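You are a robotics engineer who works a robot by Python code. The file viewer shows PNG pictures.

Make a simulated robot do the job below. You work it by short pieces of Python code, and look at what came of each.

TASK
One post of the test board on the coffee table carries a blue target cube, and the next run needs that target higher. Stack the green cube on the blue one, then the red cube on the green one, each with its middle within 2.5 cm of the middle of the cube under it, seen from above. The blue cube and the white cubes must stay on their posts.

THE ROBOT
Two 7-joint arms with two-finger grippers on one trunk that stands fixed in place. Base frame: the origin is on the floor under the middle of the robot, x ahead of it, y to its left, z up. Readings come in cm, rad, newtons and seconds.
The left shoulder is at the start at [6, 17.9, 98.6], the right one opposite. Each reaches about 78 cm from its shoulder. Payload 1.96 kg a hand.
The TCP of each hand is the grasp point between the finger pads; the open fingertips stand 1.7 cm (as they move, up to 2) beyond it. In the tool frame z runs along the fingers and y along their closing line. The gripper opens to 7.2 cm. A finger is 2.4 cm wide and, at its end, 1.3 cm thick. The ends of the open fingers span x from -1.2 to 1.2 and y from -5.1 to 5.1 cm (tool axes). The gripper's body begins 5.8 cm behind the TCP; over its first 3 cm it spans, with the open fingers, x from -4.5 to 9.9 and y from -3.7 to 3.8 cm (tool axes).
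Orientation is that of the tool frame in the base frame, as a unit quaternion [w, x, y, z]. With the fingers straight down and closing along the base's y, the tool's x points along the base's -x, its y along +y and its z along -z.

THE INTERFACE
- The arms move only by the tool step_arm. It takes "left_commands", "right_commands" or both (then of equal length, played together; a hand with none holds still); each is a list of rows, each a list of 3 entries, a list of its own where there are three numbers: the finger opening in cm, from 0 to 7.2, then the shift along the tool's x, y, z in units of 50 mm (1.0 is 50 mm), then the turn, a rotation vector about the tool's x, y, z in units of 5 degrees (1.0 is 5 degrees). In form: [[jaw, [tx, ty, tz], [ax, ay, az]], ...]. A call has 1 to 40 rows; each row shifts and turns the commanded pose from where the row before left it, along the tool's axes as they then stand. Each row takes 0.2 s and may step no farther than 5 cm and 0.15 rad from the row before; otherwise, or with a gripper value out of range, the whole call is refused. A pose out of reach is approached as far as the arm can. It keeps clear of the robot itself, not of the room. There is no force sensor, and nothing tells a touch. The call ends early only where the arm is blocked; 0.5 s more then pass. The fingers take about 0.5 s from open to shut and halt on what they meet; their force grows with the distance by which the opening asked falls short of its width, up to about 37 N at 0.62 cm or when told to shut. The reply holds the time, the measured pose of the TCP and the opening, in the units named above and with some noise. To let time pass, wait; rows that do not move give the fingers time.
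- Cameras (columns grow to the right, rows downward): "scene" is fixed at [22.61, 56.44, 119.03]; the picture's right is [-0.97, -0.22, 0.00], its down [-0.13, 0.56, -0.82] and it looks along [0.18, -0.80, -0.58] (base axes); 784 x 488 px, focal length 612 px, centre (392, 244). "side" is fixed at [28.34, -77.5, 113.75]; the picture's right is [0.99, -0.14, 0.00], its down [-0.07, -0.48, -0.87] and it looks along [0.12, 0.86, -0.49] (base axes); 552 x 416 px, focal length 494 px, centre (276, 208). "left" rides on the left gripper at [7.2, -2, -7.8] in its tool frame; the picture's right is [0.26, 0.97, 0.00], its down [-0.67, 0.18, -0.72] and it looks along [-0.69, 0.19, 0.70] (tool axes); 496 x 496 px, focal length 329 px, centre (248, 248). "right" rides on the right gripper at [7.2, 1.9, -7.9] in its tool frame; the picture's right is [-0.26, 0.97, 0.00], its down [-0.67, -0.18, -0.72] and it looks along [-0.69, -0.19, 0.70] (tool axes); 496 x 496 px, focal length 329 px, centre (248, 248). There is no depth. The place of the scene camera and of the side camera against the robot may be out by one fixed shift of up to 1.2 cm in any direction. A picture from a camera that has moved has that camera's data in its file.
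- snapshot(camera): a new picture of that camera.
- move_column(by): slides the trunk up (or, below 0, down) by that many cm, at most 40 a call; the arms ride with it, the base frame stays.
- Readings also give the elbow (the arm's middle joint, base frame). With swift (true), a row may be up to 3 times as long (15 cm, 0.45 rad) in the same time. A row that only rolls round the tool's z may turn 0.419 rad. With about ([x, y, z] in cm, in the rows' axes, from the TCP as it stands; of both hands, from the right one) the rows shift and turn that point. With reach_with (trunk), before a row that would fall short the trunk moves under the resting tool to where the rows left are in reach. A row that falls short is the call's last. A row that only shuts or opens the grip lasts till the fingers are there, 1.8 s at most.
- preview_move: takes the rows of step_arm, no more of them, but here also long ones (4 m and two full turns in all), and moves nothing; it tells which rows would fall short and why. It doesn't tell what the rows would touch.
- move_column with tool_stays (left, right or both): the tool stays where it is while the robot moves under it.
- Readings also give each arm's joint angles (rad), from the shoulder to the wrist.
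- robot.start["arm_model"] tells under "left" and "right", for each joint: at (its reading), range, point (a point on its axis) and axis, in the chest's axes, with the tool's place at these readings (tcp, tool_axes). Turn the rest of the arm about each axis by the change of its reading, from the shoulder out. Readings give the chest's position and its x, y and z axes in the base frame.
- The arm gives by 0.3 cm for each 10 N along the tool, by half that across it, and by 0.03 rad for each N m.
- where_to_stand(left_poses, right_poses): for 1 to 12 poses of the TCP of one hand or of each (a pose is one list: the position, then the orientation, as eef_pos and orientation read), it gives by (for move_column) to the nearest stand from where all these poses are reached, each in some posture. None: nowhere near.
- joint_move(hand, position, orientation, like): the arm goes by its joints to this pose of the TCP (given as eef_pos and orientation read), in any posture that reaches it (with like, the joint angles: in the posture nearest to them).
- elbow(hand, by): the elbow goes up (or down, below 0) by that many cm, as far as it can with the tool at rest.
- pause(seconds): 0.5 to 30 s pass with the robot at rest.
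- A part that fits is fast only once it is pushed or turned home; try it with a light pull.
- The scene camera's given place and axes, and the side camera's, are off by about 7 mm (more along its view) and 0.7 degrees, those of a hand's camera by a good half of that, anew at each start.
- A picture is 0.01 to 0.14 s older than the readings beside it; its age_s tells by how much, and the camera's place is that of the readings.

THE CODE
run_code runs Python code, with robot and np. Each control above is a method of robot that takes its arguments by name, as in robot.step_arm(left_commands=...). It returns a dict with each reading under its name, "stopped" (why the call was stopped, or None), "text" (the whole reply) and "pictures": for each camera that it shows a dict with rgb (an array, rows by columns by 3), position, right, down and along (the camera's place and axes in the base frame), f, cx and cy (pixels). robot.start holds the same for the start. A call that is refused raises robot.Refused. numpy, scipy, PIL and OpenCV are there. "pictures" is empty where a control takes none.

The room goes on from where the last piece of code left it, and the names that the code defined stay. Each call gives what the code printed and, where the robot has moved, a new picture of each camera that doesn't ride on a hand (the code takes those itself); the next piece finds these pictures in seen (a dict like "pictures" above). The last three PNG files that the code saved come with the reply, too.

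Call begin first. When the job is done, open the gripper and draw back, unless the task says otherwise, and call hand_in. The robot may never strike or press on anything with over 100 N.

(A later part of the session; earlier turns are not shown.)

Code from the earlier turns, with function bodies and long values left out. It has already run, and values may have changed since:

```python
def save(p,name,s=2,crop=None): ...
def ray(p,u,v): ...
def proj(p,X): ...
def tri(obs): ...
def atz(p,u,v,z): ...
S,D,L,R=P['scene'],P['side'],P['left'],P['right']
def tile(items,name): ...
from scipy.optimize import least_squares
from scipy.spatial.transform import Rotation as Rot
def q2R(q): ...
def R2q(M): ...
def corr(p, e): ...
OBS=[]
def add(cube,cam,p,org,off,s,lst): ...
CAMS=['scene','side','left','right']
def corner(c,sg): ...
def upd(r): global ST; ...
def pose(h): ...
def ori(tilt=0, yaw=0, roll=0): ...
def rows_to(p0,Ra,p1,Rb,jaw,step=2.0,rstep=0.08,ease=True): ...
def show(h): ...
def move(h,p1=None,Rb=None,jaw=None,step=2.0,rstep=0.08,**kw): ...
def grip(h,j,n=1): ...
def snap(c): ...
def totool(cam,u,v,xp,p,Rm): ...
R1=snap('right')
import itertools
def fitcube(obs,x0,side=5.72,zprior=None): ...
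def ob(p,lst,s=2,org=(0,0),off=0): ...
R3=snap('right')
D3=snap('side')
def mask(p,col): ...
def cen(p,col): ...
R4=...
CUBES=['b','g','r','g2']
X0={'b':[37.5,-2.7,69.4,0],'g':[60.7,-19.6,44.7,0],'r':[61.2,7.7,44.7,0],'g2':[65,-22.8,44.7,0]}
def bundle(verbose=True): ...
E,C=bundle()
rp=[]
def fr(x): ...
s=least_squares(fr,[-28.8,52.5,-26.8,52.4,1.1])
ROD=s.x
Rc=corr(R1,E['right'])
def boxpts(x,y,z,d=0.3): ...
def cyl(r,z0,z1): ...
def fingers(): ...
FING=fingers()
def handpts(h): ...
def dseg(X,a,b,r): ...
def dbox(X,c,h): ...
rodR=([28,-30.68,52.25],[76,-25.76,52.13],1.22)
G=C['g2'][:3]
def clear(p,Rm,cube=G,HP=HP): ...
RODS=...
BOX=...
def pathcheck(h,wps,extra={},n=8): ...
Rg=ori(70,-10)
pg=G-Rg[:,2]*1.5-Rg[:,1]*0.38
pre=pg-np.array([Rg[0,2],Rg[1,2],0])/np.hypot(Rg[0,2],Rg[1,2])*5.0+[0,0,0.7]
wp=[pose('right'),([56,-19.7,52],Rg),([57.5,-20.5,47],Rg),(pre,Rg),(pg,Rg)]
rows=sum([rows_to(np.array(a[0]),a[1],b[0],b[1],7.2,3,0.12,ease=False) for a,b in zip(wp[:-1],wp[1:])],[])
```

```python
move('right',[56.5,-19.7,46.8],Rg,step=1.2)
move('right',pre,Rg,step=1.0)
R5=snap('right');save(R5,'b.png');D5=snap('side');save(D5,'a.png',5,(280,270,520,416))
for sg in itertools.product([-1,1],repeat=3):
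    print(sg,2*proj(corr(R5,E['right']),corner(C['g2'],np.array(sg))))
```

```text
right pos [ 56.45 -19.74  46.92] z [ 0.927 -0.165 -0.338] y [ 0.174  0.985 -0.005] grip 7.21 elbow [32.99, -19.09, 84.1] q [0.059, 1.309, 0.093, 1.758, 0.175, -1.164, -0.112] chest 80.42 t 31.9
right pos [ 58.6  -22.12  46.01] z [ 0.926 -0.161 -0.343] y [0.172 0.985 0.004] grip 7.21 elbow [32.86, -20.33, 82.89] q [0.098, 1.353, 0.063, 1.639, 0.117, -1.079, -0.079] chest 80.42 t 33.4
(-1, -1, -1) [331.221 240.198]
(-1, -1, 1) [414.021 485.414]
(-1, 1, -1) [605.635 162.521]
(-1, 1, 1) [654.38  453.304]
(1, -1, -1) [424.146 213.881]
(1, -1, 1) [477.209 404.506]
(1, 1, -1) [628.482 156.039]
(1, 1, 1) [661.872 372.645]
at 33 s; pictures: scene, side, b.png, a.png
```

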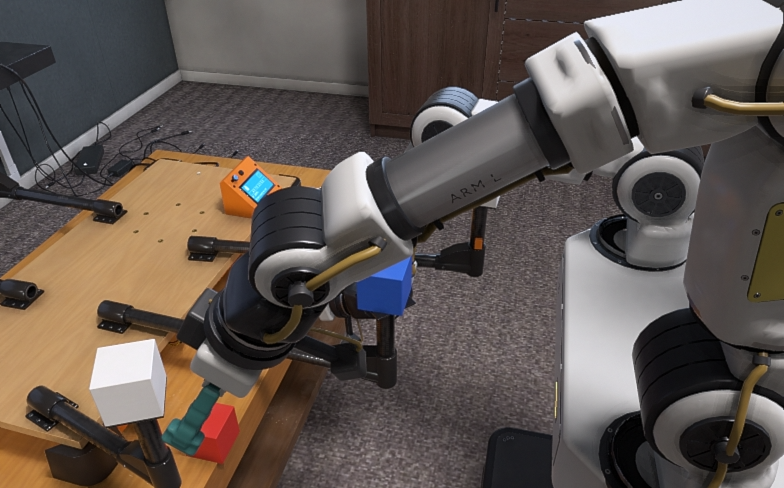

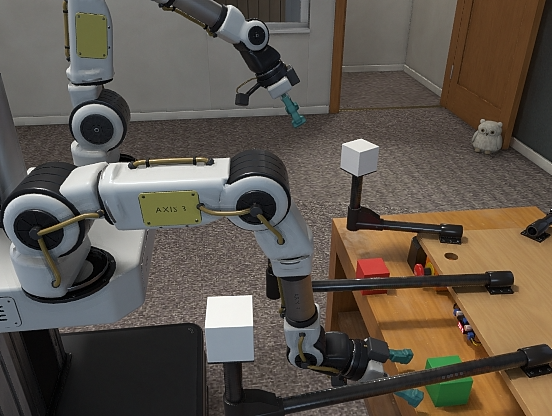

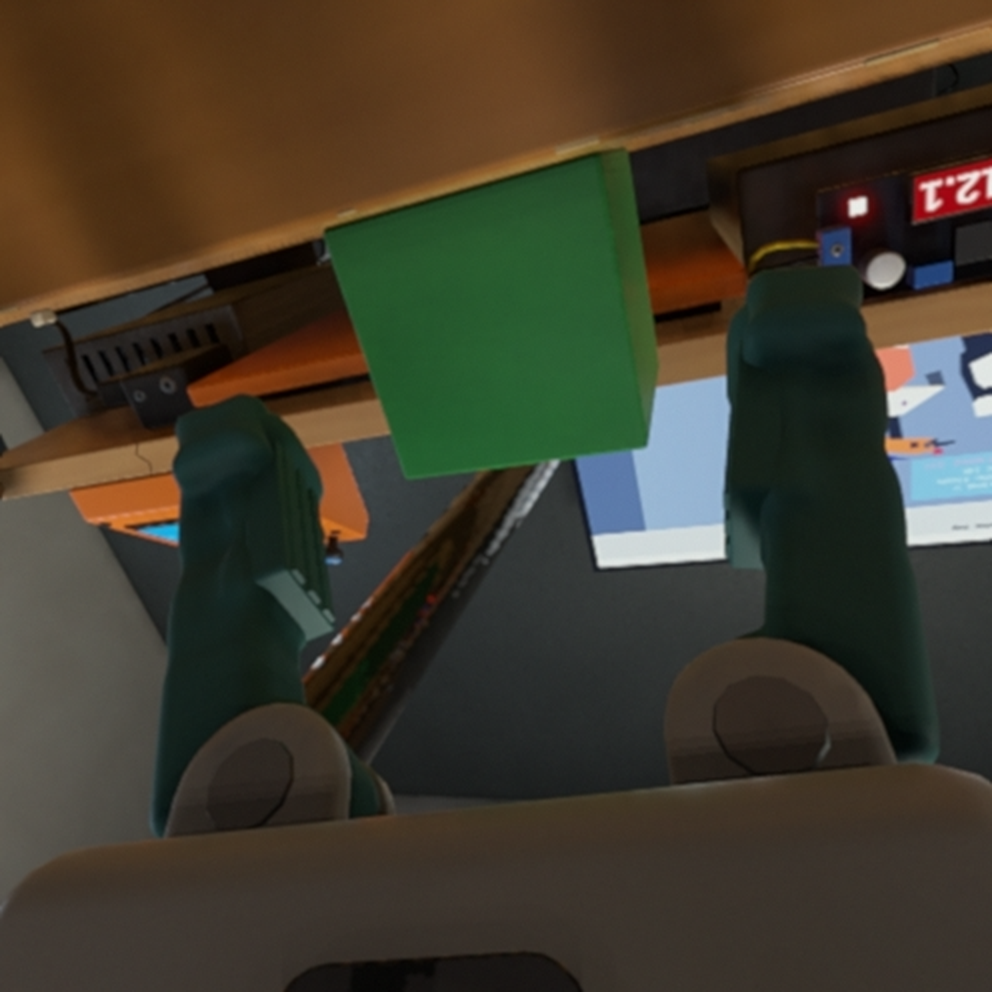

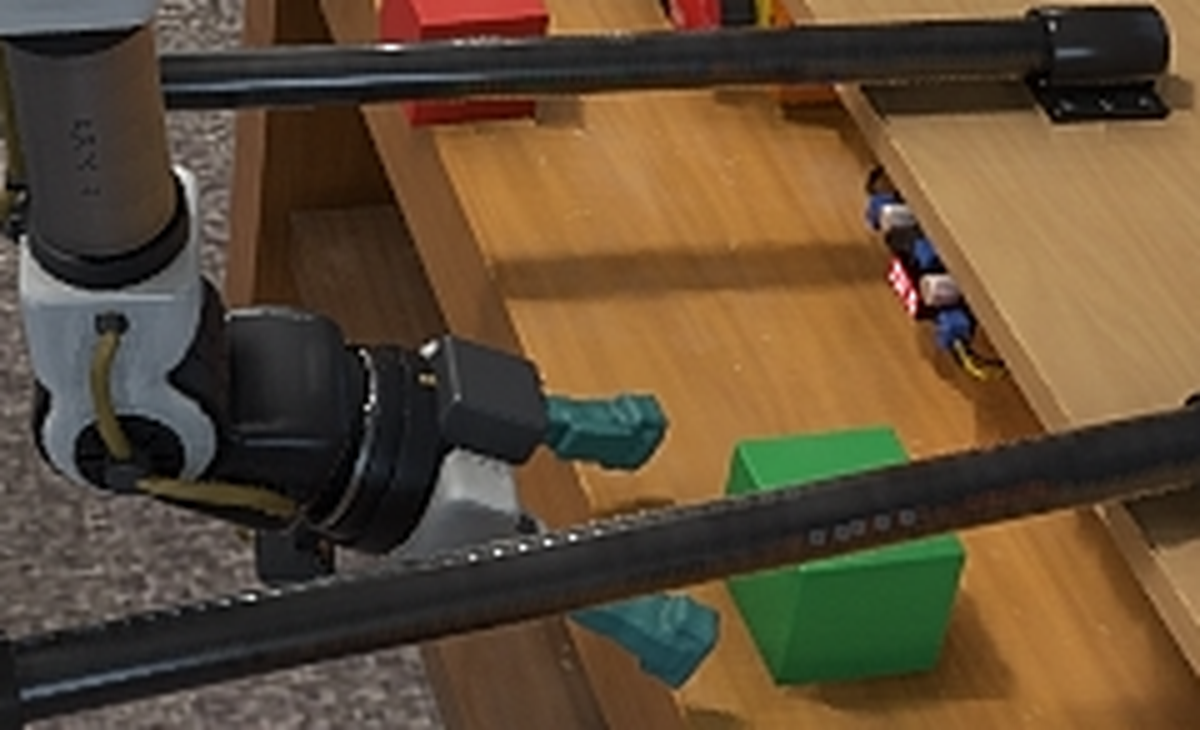

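```python
add('g2','right',R5,(0,0),0,2,[((326,233),'---'),((601,154),'-+-'),((647,447),'-++'),((406,479),'--+'),((626,148),'++-'),((659,368),'+++')])
E,C=bundle()
G=C['g2'][:3]
pg=G-Rg[:,2]*1.4-Rg[:,1]*0.38;pg[2]=G[2]+0.3
print(pg)
move('right',pg,Rg,step=0.7)
R6=snap('right');save(R6,'b.png');D6=snap('side');save(D6,'a.png',5,(280,270,520,416))
```

```text
scene [ 0.111 -0.245  0.127 -0.015 -0.007 -0.008]
side [-0.445  0.094 -1.547 -0.01  -0.005 -0.   ]
left [ 0.348 -0.236  0.087  0.     0.004  0.008]
right [-0.03  -0.124  0.115  0.002  0.008  0.002]
b [37.401 -2.587 69.314  0.005  5.741] [0.15 0.24 0.18 0.01 0.02]
g [ 60.645 -19.592  44.629  -0.001   5.741] [0.08 0.23 0.12 0.01 0.02]
r [61.159  7.709 44.63   0.001  5.741] [0.14 0.23 0.12 0.01 0.02]
g2 [ 65.385 -22.932  44.643   0.      5.741] [0.05 0.23 0.12 0.01 0.02]
rms 0.6347674052501833 2.476057063112691
[ 64.023 -23.078  44.943]
right pos [ 64.15 -23.    44.91] z [ 0.926 -0.16  -0.343] y [0.171 0.985 0.003] grip 7.21 elbow [33.01, -20.18, 79.85] q [0.098, 1.464, 0.054, 1.344, 0.119, -0.895, -0.094] chest 80.42 t 35.9
at 36 s; pictures: scene, side, b.png, a.png
```

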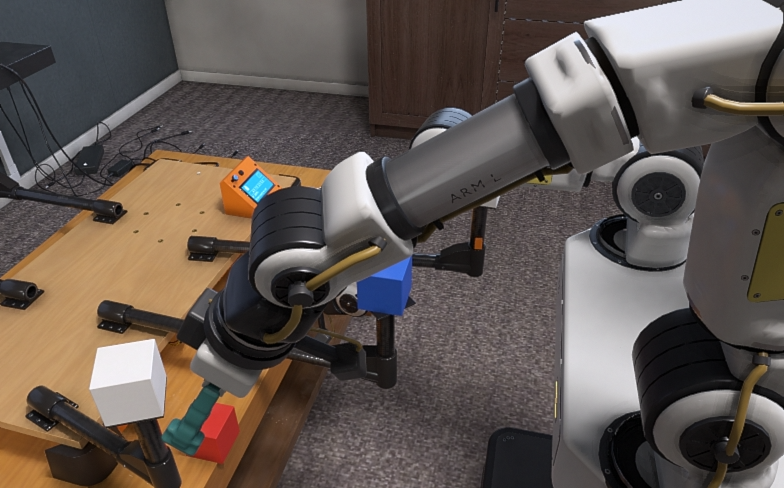

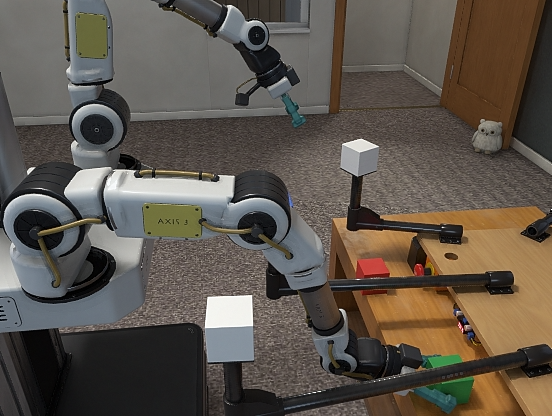

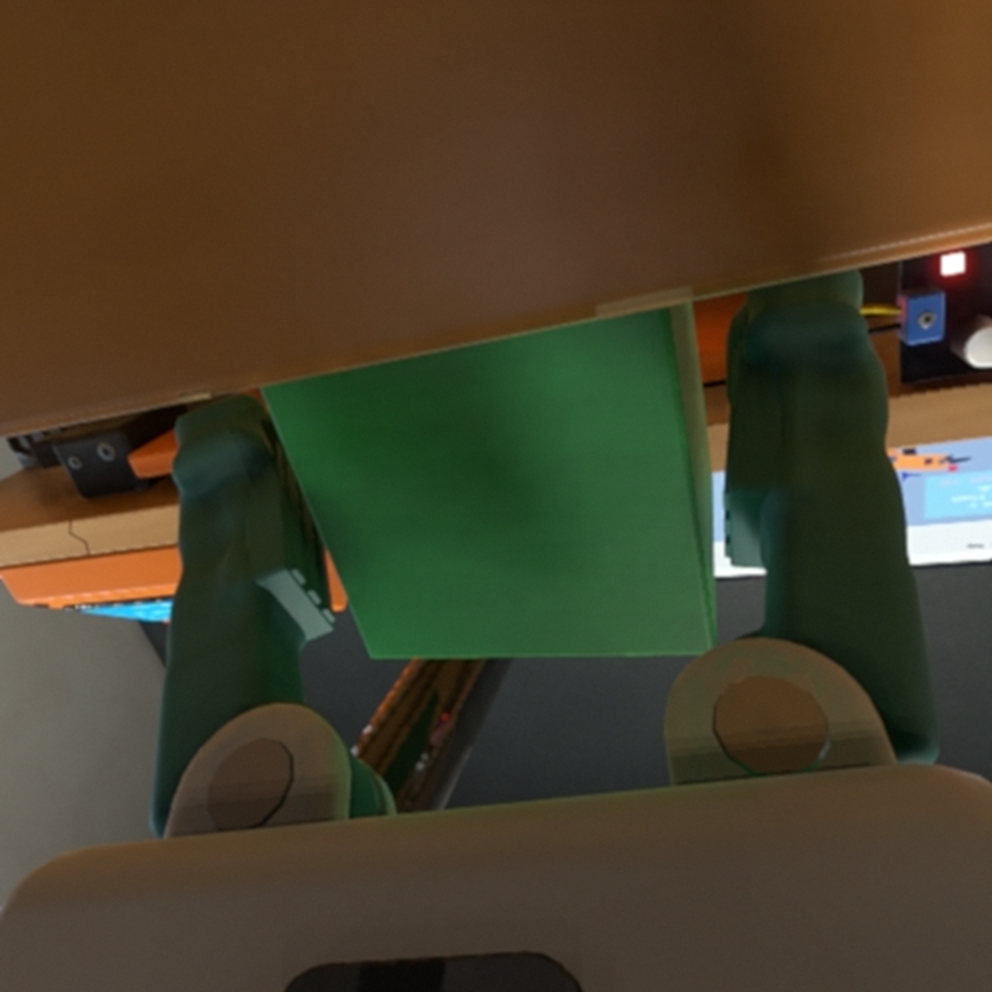

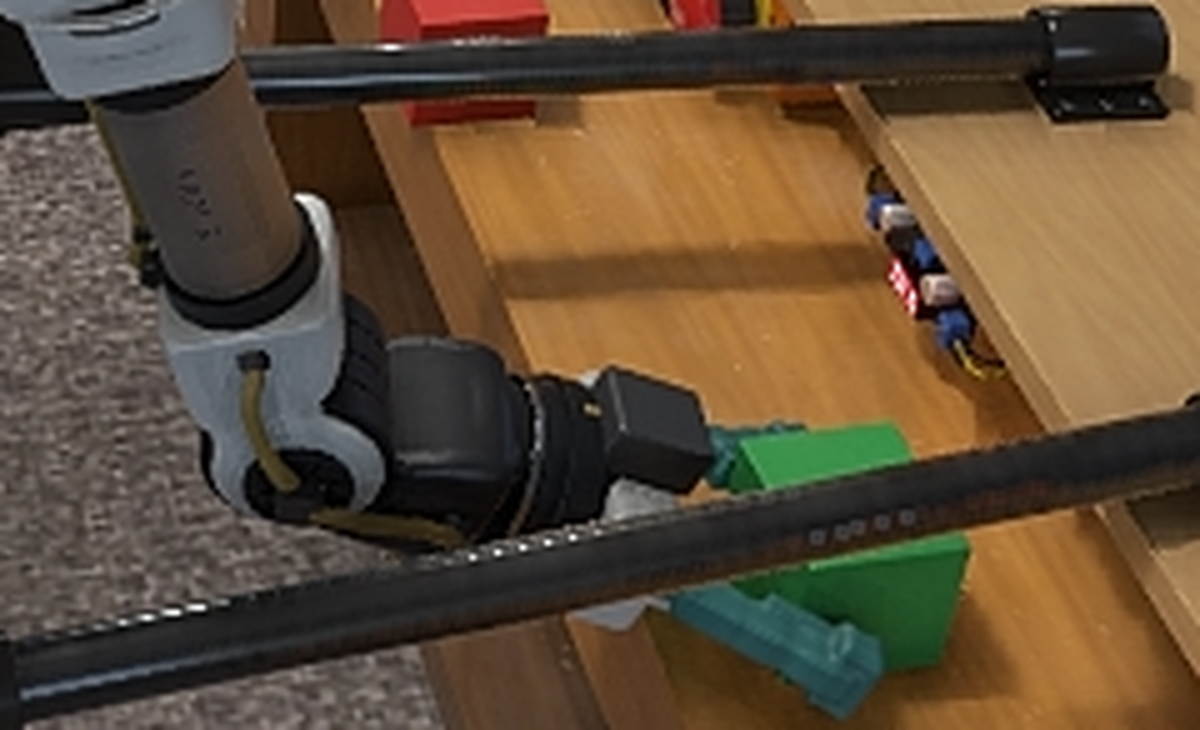

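```python
grip('right',6.6);grip('right',6.0)
R7=snap('right');save(R7,'b.png')
```

```text
right pos [ 64.15 -23.01  44.91] z [ 0.925 -0.159 -0.345] y [0.171 0.985 0.003] grip 6.7 elbow [33.01, -20.18, 79.85] q [0.098, 1.464, 0.054, 1.344, 0.12, -0.892, -0.096] chest 80.42 t 36.9
right pos [ 64.11 -23.03  44.91] z [ 0.925 -0.159 -0.345] y [0.171 0.985 0.003] grip 6.64 elbow [33.22, -20.52, 79.96] q [0.099, 1.464, 0.054, 1.346, 0.119, -0.894, -0.094] chest 80.42 t 37.7
at 38 s; pictures: scene, side, b.png
```

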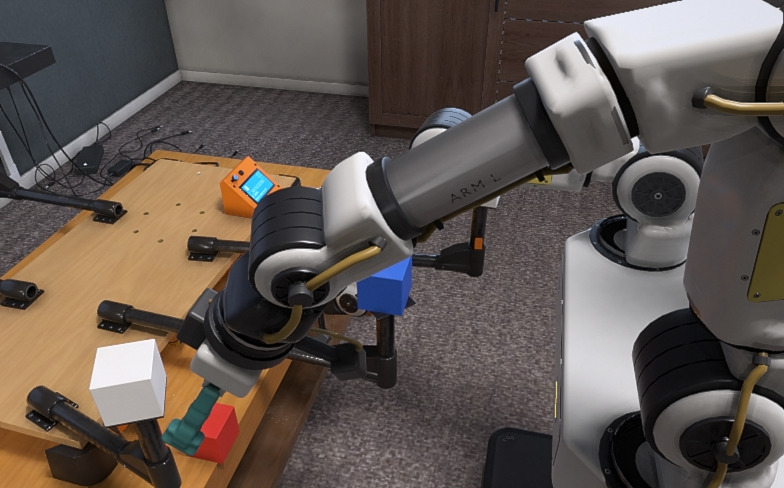

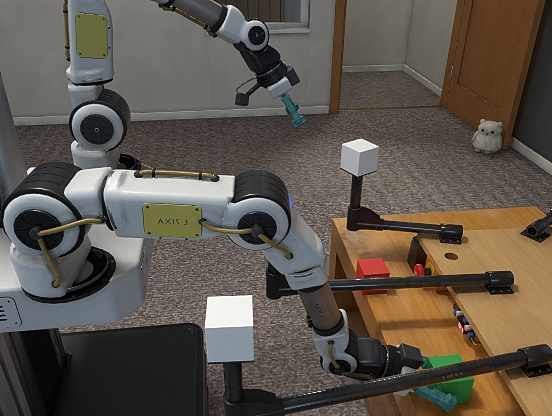

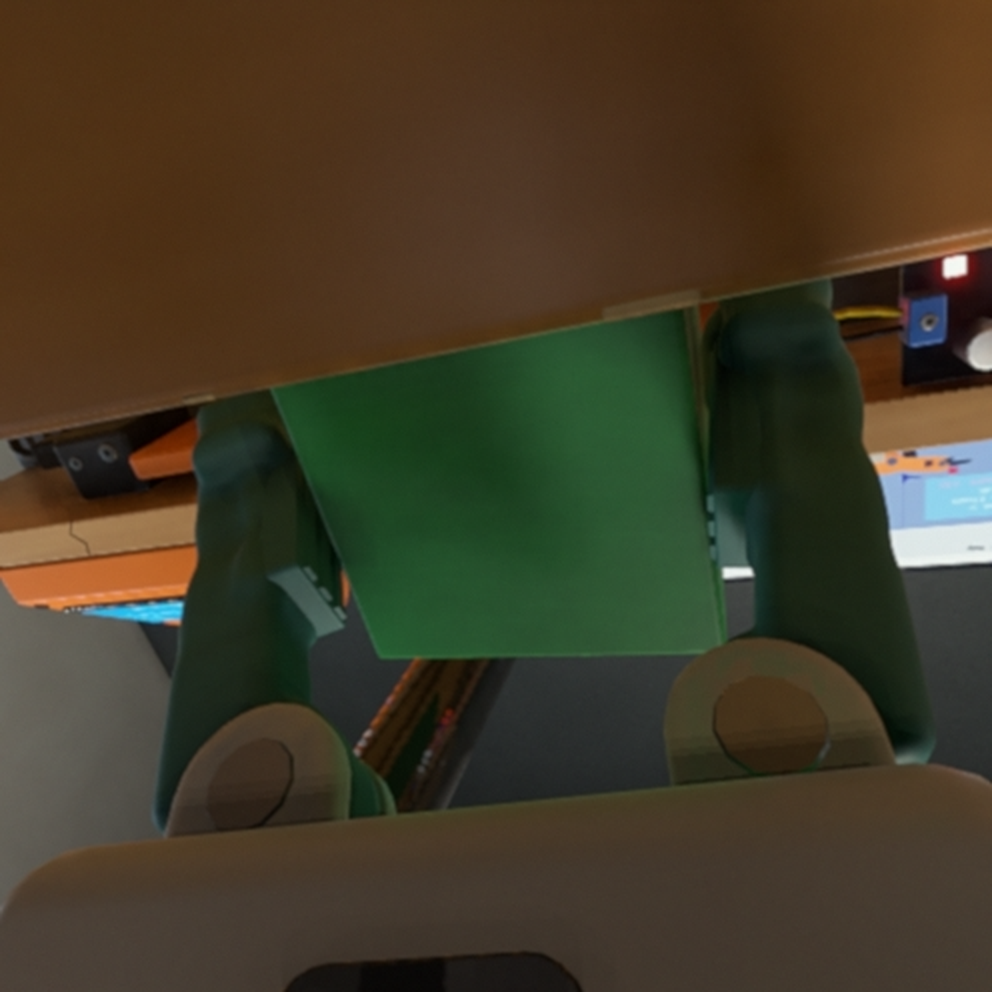

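```python
p,Rm=pose('right')
move('right',p+[0,1.5,0.15],Rg,step=0.6)
Rh=ori(70,-4)
move('right',[p[0],-17.0,p[2]+0.15],Rh,step=0.7)
move('right',[p[0],-17.0,p[2]],Rh,step=0.7)
R8=snap('right');save(R8,'b.png')
```

```text
right pos [ 64.24 -21.68  45.11] z [ 0.923 -0.173 -0.345] y [ 0.182  0.983 -0.007] grip 6.64 elbow [33.07, -19.28, 79.9] q [0.066, 1.459, 0.066, 1.349, 0.18, -0.901, -0.138] chest 80.42 t 39.1
right pos [ 64.02 -16.9   45.09] z [ 0.937 -0.062 -0.343] y [ 0.066  0.998 -0.   ] grip 6.64 elbow [33.3, -17.98, 80.47] q [0.016, 1.456, 0.084, 1.368, 0.108, -0.915, -0.124] chest 80.42 t 41.5
right pos [ 64.19 -17.01  44.87] z [ 0.937 -0.063 -0.343] y [0.068 0.998 0.001] grip 6.64 elbow [33.1, -17.91, 79.89] q [0.017, 1.464, 0.082, 1.356, 0.105, -0.909, -0.12] chest 80.43 t 41.9
at 42 s; pictures: scene, side, b.png
```

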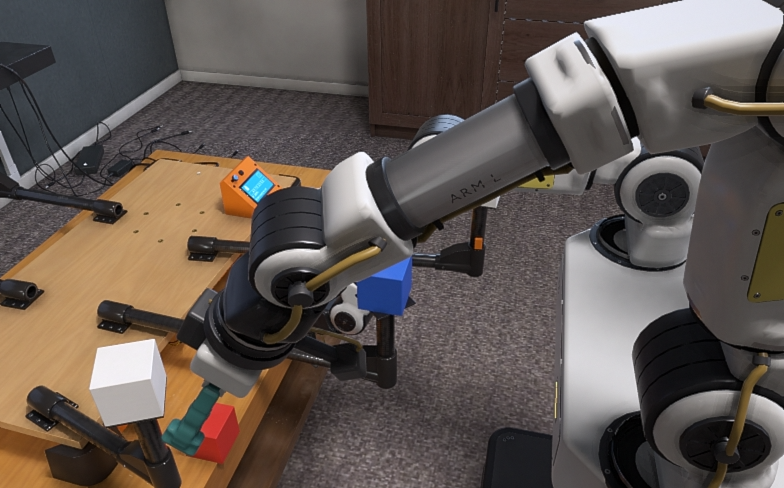

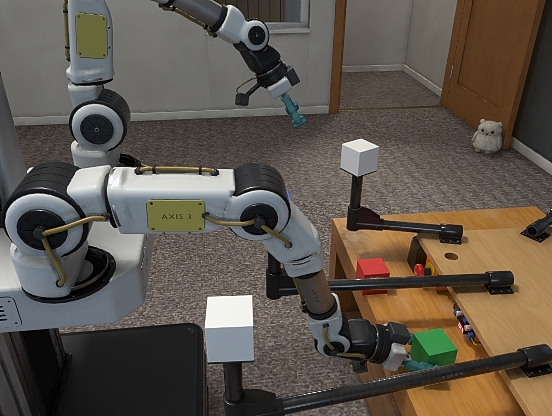

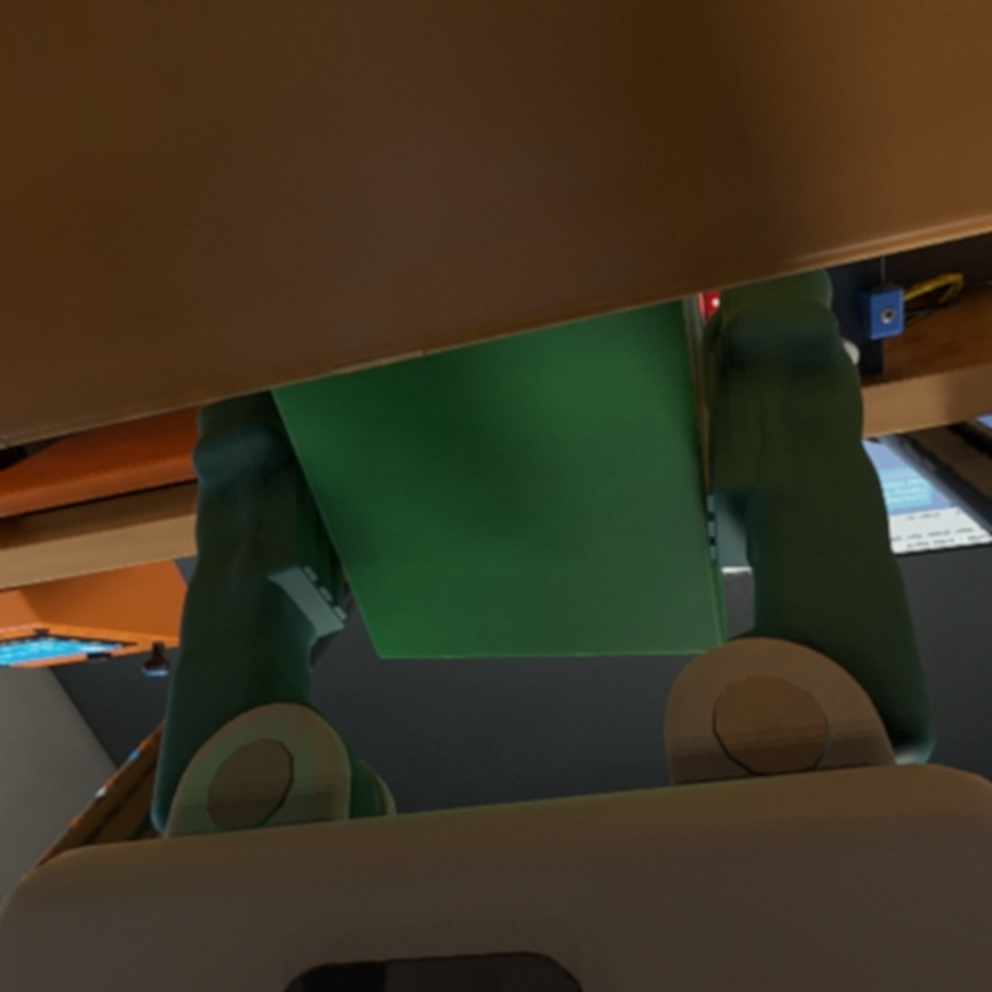

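```python
grip('right',7.2)
p,Rm=pose('right')
move('right',p+[-5.5,0.2,0.8],Rh,step=0.8)
wp=[pose('right'),([57.5,-17.3,52],ori(60,0)),([59.5,-17.5,54],ori(30,3))]
pathcheck('right',wp,{'green':([65.6,-17,44.65],[3.2,3.2,2.87])})
move('right',*wp[1],step=1.5,rstep=0.06)
move('right',*wp[2],step=1.5,rstep=0.06)
R9=snap('right');save(R9,'b.png');D9=snap('side');save(D9,'a.png',6,(360,290,520,416))
```

```text
right pos [ 64.08 -17.    44.75] z [ 0.94  -0.063 -0.336] y [0.068 0.998 0.004] grip 7.21 elbow [33.25, -18.29, 79.85] q [0.019, 1.471, 0.084, 1.353, 0.099, -0.92, -0.115] chest 80.41 t 42.9
right pos [ 58.51 -16.86  45.59] z [ 0.937 -0.063 -0.343] y [0.068 0.998 0.001] grip 7.21 elbow [33.08, -18.41, 82.58] q [0.021, 1.367, 0.084, 1.637, 0.098, -1.089, -0.099] chest 80.42 t 45.1
{'rod0': (3.34, 'fing'), 'rod1': (6.66, 'wrist'), 'rod3': (6.13, 'wrist'), 'table': (1.74, 'fing'), 'blue': (7.1, 'wrist'), 'green': (1.75, 'fing')}
right pos [ 57.56 -17.26  52.06] z [ 0.864 -0.004 -0.504] y [ 0.004  1.    -0.002] grip 7.21 elbow [30.79, -19.03, 91.31] q [0.058, 1.035, 0.08, 1.888, 0.033, -0.827, -0.091] chest 80.42 t 46.9
right pos [ 59.47 -17.43  53.94] z [ 0.505  0.03  -0.863] y [-0.058  0.998  0.001] grip 7.21 elbow [29.56, -18.44, 94.04] q [0.038, 0.913, 0.045, 1.632, 0.045, 0.07, -0.12] chest 80.42 t 49.6
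at 50 s; pictures: scene, side, b.png, a.png
```

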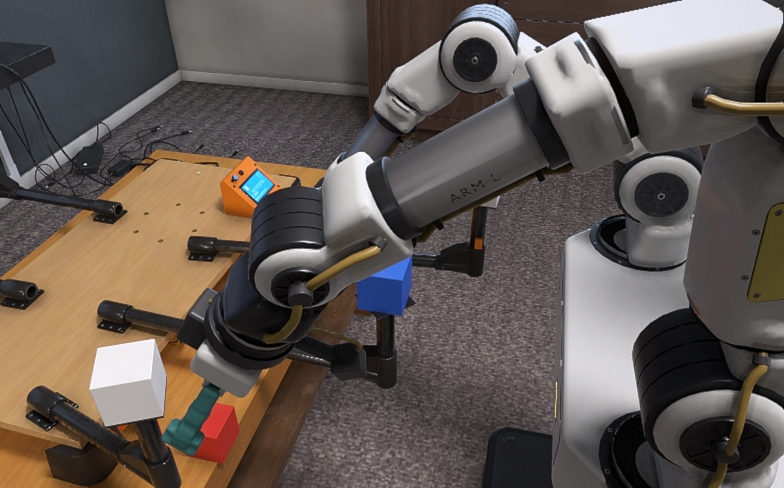

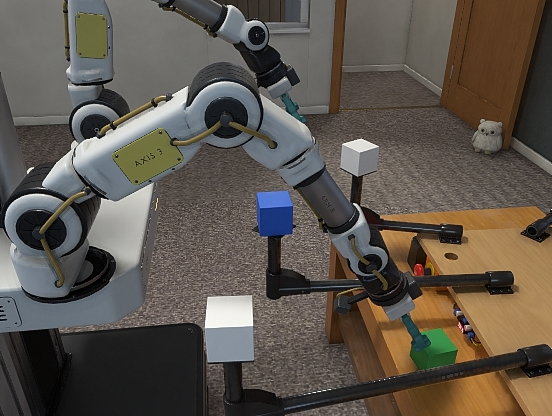

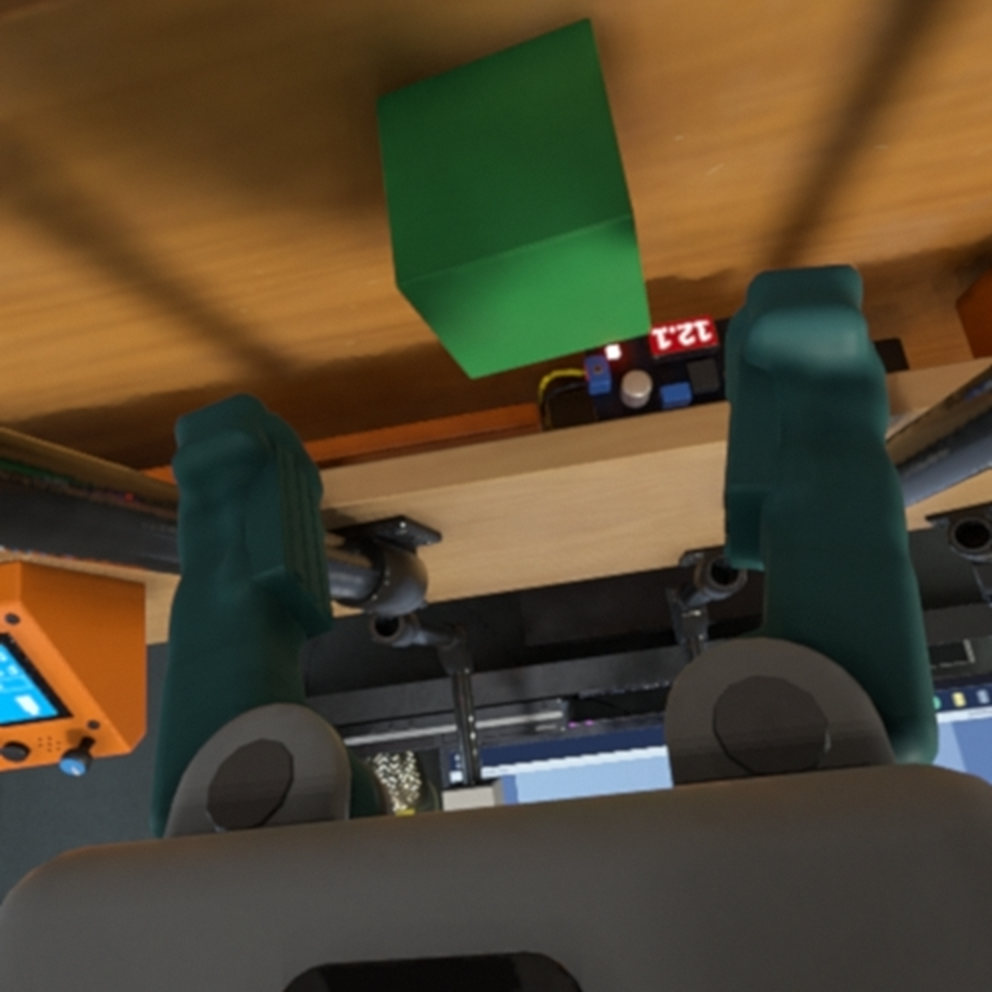

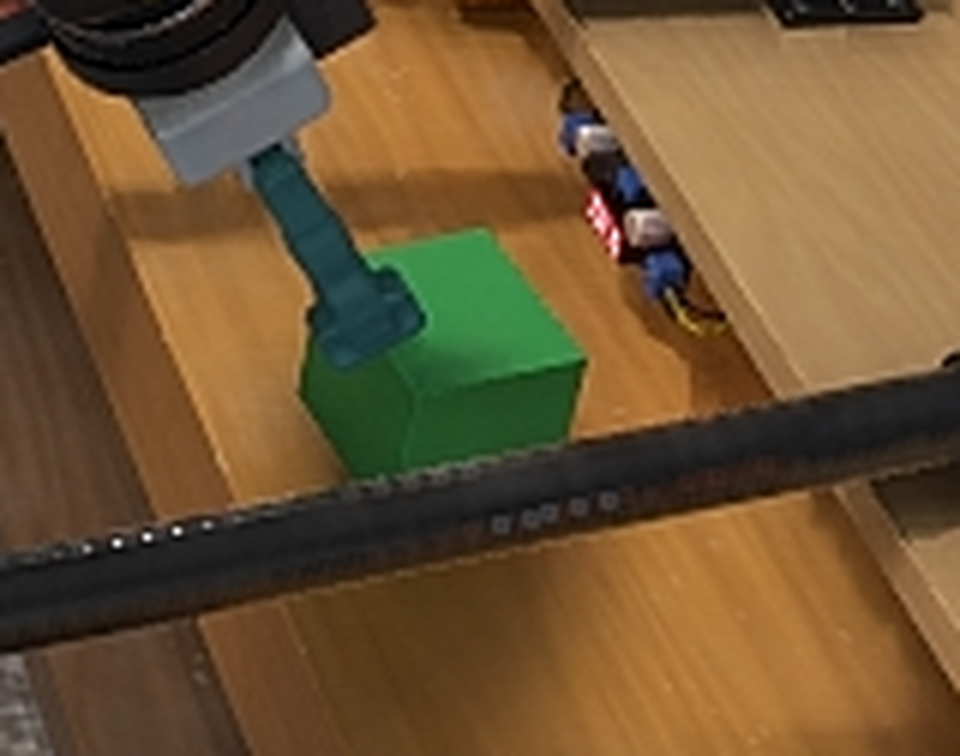

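```python
add('g3','right',R9,(0,0),0,2,[((377,100),'---'),((588,17),'-+-'),((633,214),'-++'),((397,285),'--+'),((472,378),'+-+'),((651,334),'+++')])
add('g3','side',D9,(360,290),0,6,[((485,229),'+++'),((586,360),'+-+'),((416,393),'--+'),((299,391),'-+-')])
CUBES.append('g3');X0['g3']=[65.4,-17,44.65,0.14]
E,C=bundle()
p,Rm=pose('right');Rc=corr(R9,E['right'])
for nm,(u,v),xp in [('pivR',(771,725),1.2),('pivL',(251,785),1.2),('rearR',(728,560),-0.9),('rearL',(333,625),-0.9),('rearR',(726,487),0.9),('rearL',(290,570),0.9)]:
    print(nm,totool(Rc,u/2,v/2,xp,p,Rm))
p7=np.array([64.11,-23.03,44.91]);Rc=corr(R7,E['right'])
for u,v in[(381,659),(722,653)]:
    X=atz(Rc,u/2,v/2,C['g'][2]+2.87);print(X,Rg.T@(X-p7))
```

```text
scene [ 0.133 -0.247  0.009 -0.015 -0.007 -0.008]
side [-0.476 -0.049 -1.66  -0.011 -0.005 -0.001]
left [ 0.43  -0.224  0.048  0.     0.003  0.008]
right [-0.008 -0.096  0.107  0.003  0.008  0.003]
b [37.356 -2.521 69.366  0.005  5.743] [0.15 0.24 0.17 0.01 0.02]
g [ 60.622 -19.566  44.644  -0.001   5.743] [0.08 0.23 0.12 0.01 0.02]
r [61.141  7.759 44.646  0.001  5.743] [0.13 0.23 0.12 0.01 0.02]
g2 [ 65.382 -22.912  44.655   0.      5.743] [0.05 0.22 0.12 0.01 0.02]
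g3 [ 65.49  -16.396  44.914   0.125   5.743] [0.08 0.22 0.12 0.01 0.02]
rms 0.6488673327546646 2.3229892891726323
pivR [ 1.2    2.806 -5.277]
pivL [ 1.2   -2.252 -5.265]
rearR [-0.9    3.244 -1.872]
rearL [-0.9   -2.945 -1.887]
rearR [ 0.9    3.187 -2.119]
rearL [ 0.9   -2.701 -2.185]
[ 62.722 -25.572  47.514] [-2.13  -2.745 -1.76 ]
[ 62.61  -19.925  47.514] [-1.757  2.797 -2.785]
at 50 s; pictures: none, as the robot has not moved
```

```python
G=C['g3'][:3].copy();Rg=ori(30,np.degrees(C['g3'][3]))
pg=G-0.2*Rg[:,1]+[0,0,0.25]
pre=pg-5.5*Rg[:,2]
pathcheck('right',[pose('right'),(pre,Rg),(pg,Rg)])
print(robot.preview_move(right_commands=rows_to(*pose('right'),pg,Rg,7.2))['text'])
move('right',pre,Rg,step=1.0)
R10=snap('right');save(R10,'b.png')
for sg in itertools.product([-1,1],repeat=3):
    print(sg,2*proj(corr(R10,E['right']),corner(C['g3'],np.array(sg))))
```

```text
{'rod0': (3.41, 'fing'), 'rod1': (6.39, 'fing'), 'table': (0.91, 'fing')}
every row is in reach
right pos [ 62.69 -16.94  49.87] z [ 0.496  0.058 -0.866] y [-0.118  0.993 -0.   ] grip 7.21 elbow [31.82, -19.64, 88.96] q [0.075, 1.119, 0.098, 1.381, 0.003, 0.124, -0.178] chest 80.42 t 51.6
(-1, -1, -1) [312.259 129.402]
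(-1, -1, 1) [332.858 393.03 ]
(-1, 1, -1) [598.73   38.695]
(-1, 1, 1) [662.2   315.567]
(1, -1, -1) [411.733 283.38 ]
(1, -1, 1) [434.542 476.499]
(1, 1, -1) [615.155 230.078]
(1, 1, 1) [658.596 430.837]
at 52 s; pictures: scene, side, b.png
```

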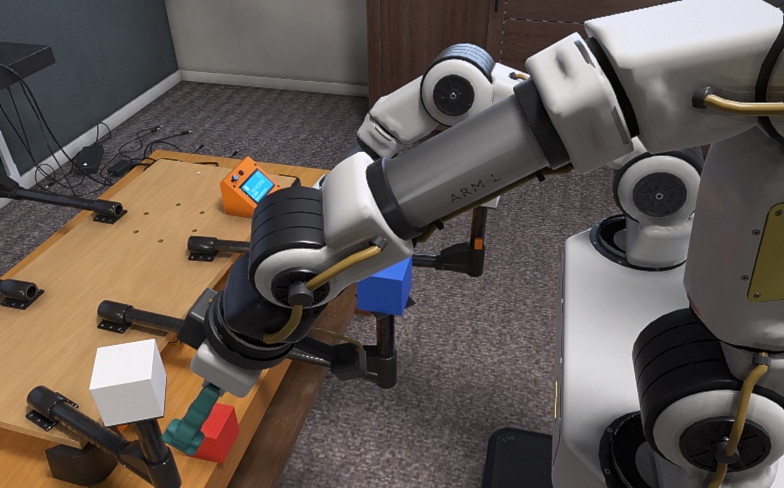

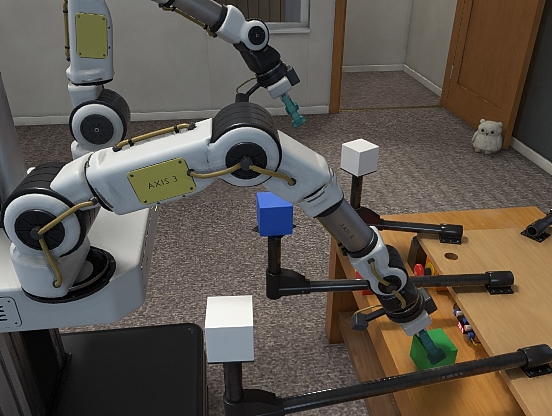

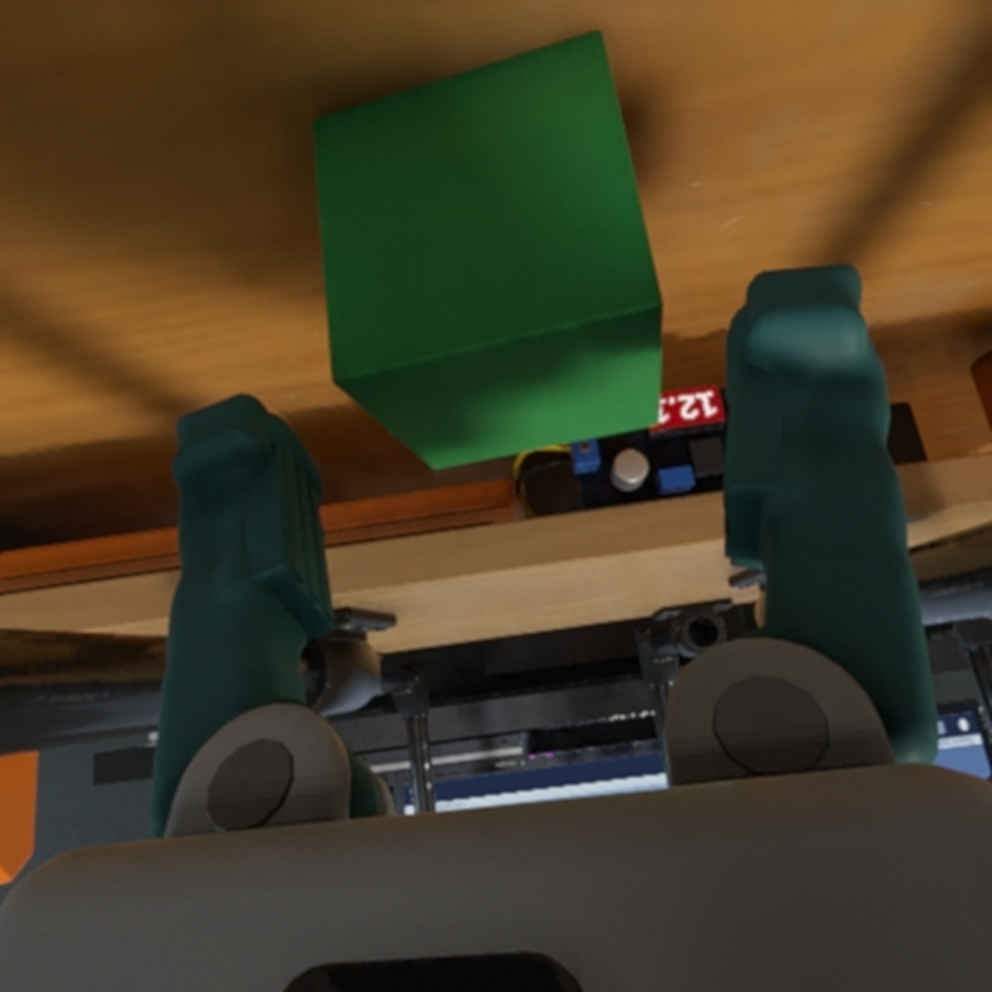

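```python
add('g3','right',R10,(0,0),0,2,[((314,121),'---'),((600,30),'-+-'),((661,303),'-++'),((333,382),'--+'),((435,470),'+-+'),((658,425),'+++')])
E,C=bundle()
G=C['g3'][:3].copy();Rg=ori(30,np.degrees(C['g3'][3]))
pg=G-0.2*Rg[:,1]+[0,0,0.2];print(pg)
move('right',pg,Rg,step=0.6)
R11=snap('right');save(R11,'b.png');D11=snap('side');save(D11,'a.png',6,(360,290,520,416))
```

```text
scene [ 0.173 -0.37  -0.064 -0.015 -0.005 -0.008]
side [-0.609 -0.033 -2.135 -0.011 -0.005 -0.   ]
left [ 0.308 -0.262 -0.094  0.001  0.002  0.009]
right [-0.258  0.003  0.058  0.006  0.007  0.002]
b [37.234 -2.708 69.401  0.004  5.766] [0.15 0.27 0.18 0.01 0.02]
g [ 60.513 -19.832  44.614  -0.002   5.766] [0.08 0.3  0.13 0.01 0.02]
r [61.078  7.548 44.614 -0.001  5.766] [0.13 0.28 0.13 0.01 0.02]
g2 [ 65.328 -23.179  44.627   0.001   5.766] [0.05 0.3  0.13 0.01 0.02]
g3 [ 65.463 -16.638  44.765   0.123   5.766] [0.07 0.3  0.12 0.01 0.02]
rms 0.8311902496575888 4.1314596800697245
[ 65.488 -16.836  44.965]
right pos [ 65.48 -16.77  46.35] z [ 0.494  0.061 -0.867] y [-0.127  0.992 -0.003] grip 7.31 elbow [33.23, -18.8, 83.36] q [0.056, 1.326, 0.091, 1.089, -0.002, 0.216, -0.182] chest 80.48 t 54.3
at 54 s; pictures: scene, side, b.png, a.png
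```

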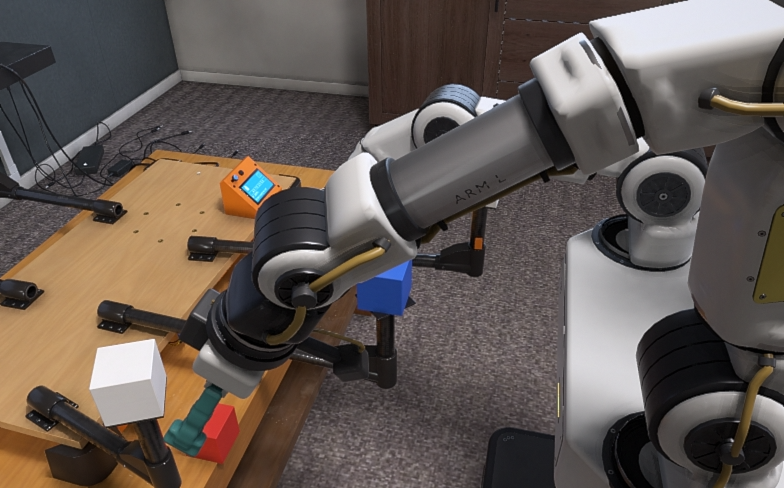

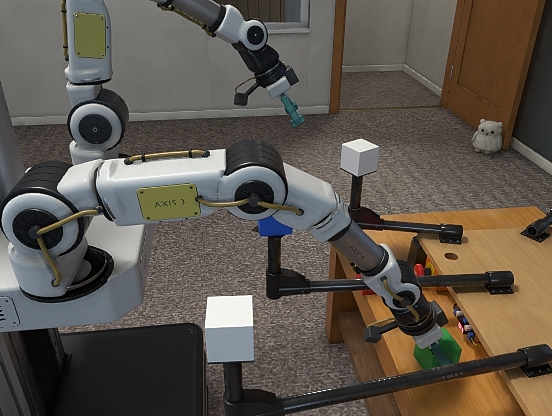

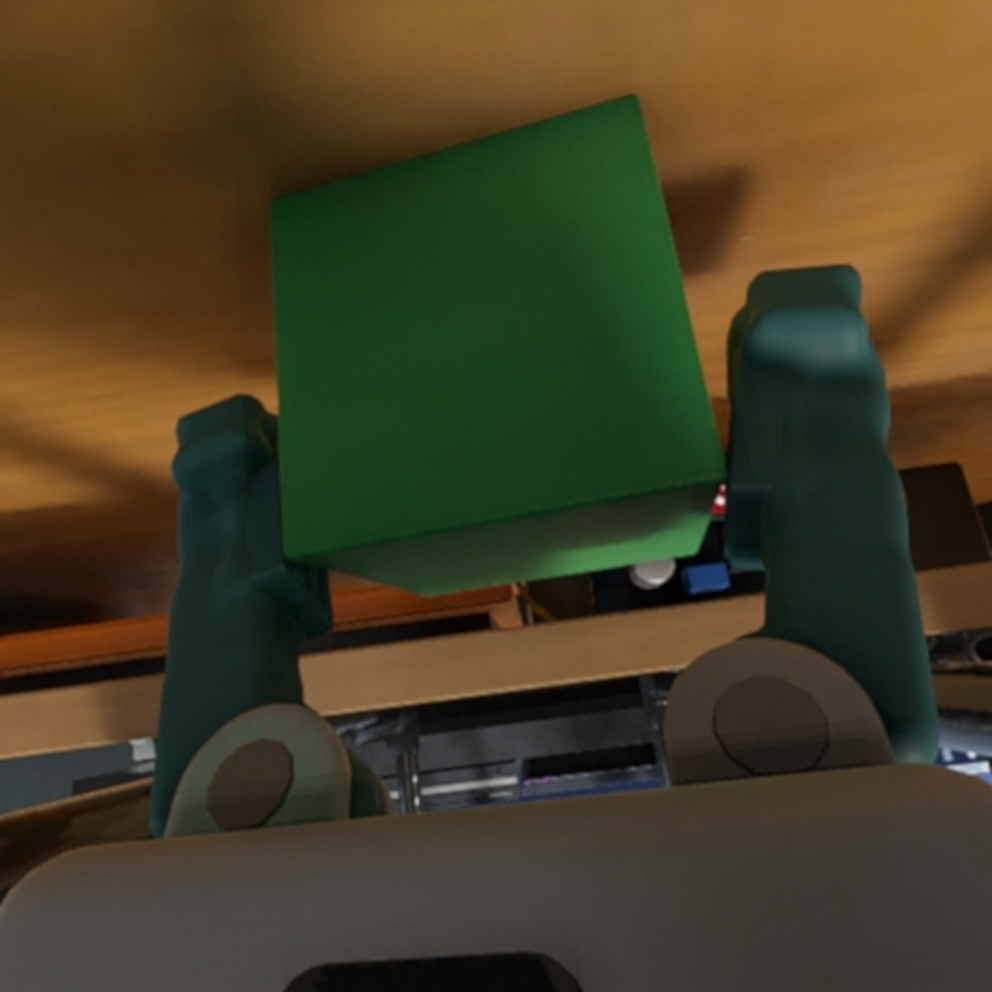

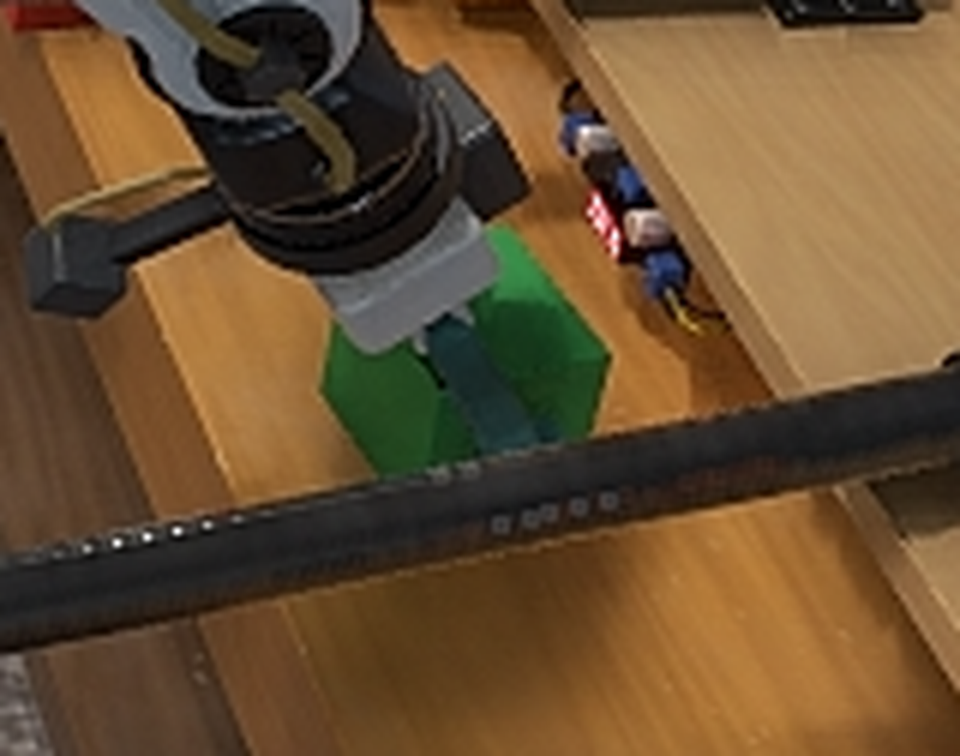

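```python
p,Rm=pose('right')
move('right',p-2.5*Rm[:,2]+[0,0,0.5],Rg,step=0.8)
R12=snap('right');save(R12,'b.png');D12=snap('side');save(D12,'a.png',6,(360,290,520,416))
```

```text
right pos [ 64.56 -16.94  47.61] z [ 0.496  0.058 -0.866] y [-0.118  0.993 -0.   ] grip 7.31 elbow [32.74, -19.02, 86.31] q [0.063, 1.23, 0.091, 1.234, 0.002, 0.161, -0.176] chest 80.38 t 55.7
at 56 s; pictures: scene, side, b.png, a.png
```

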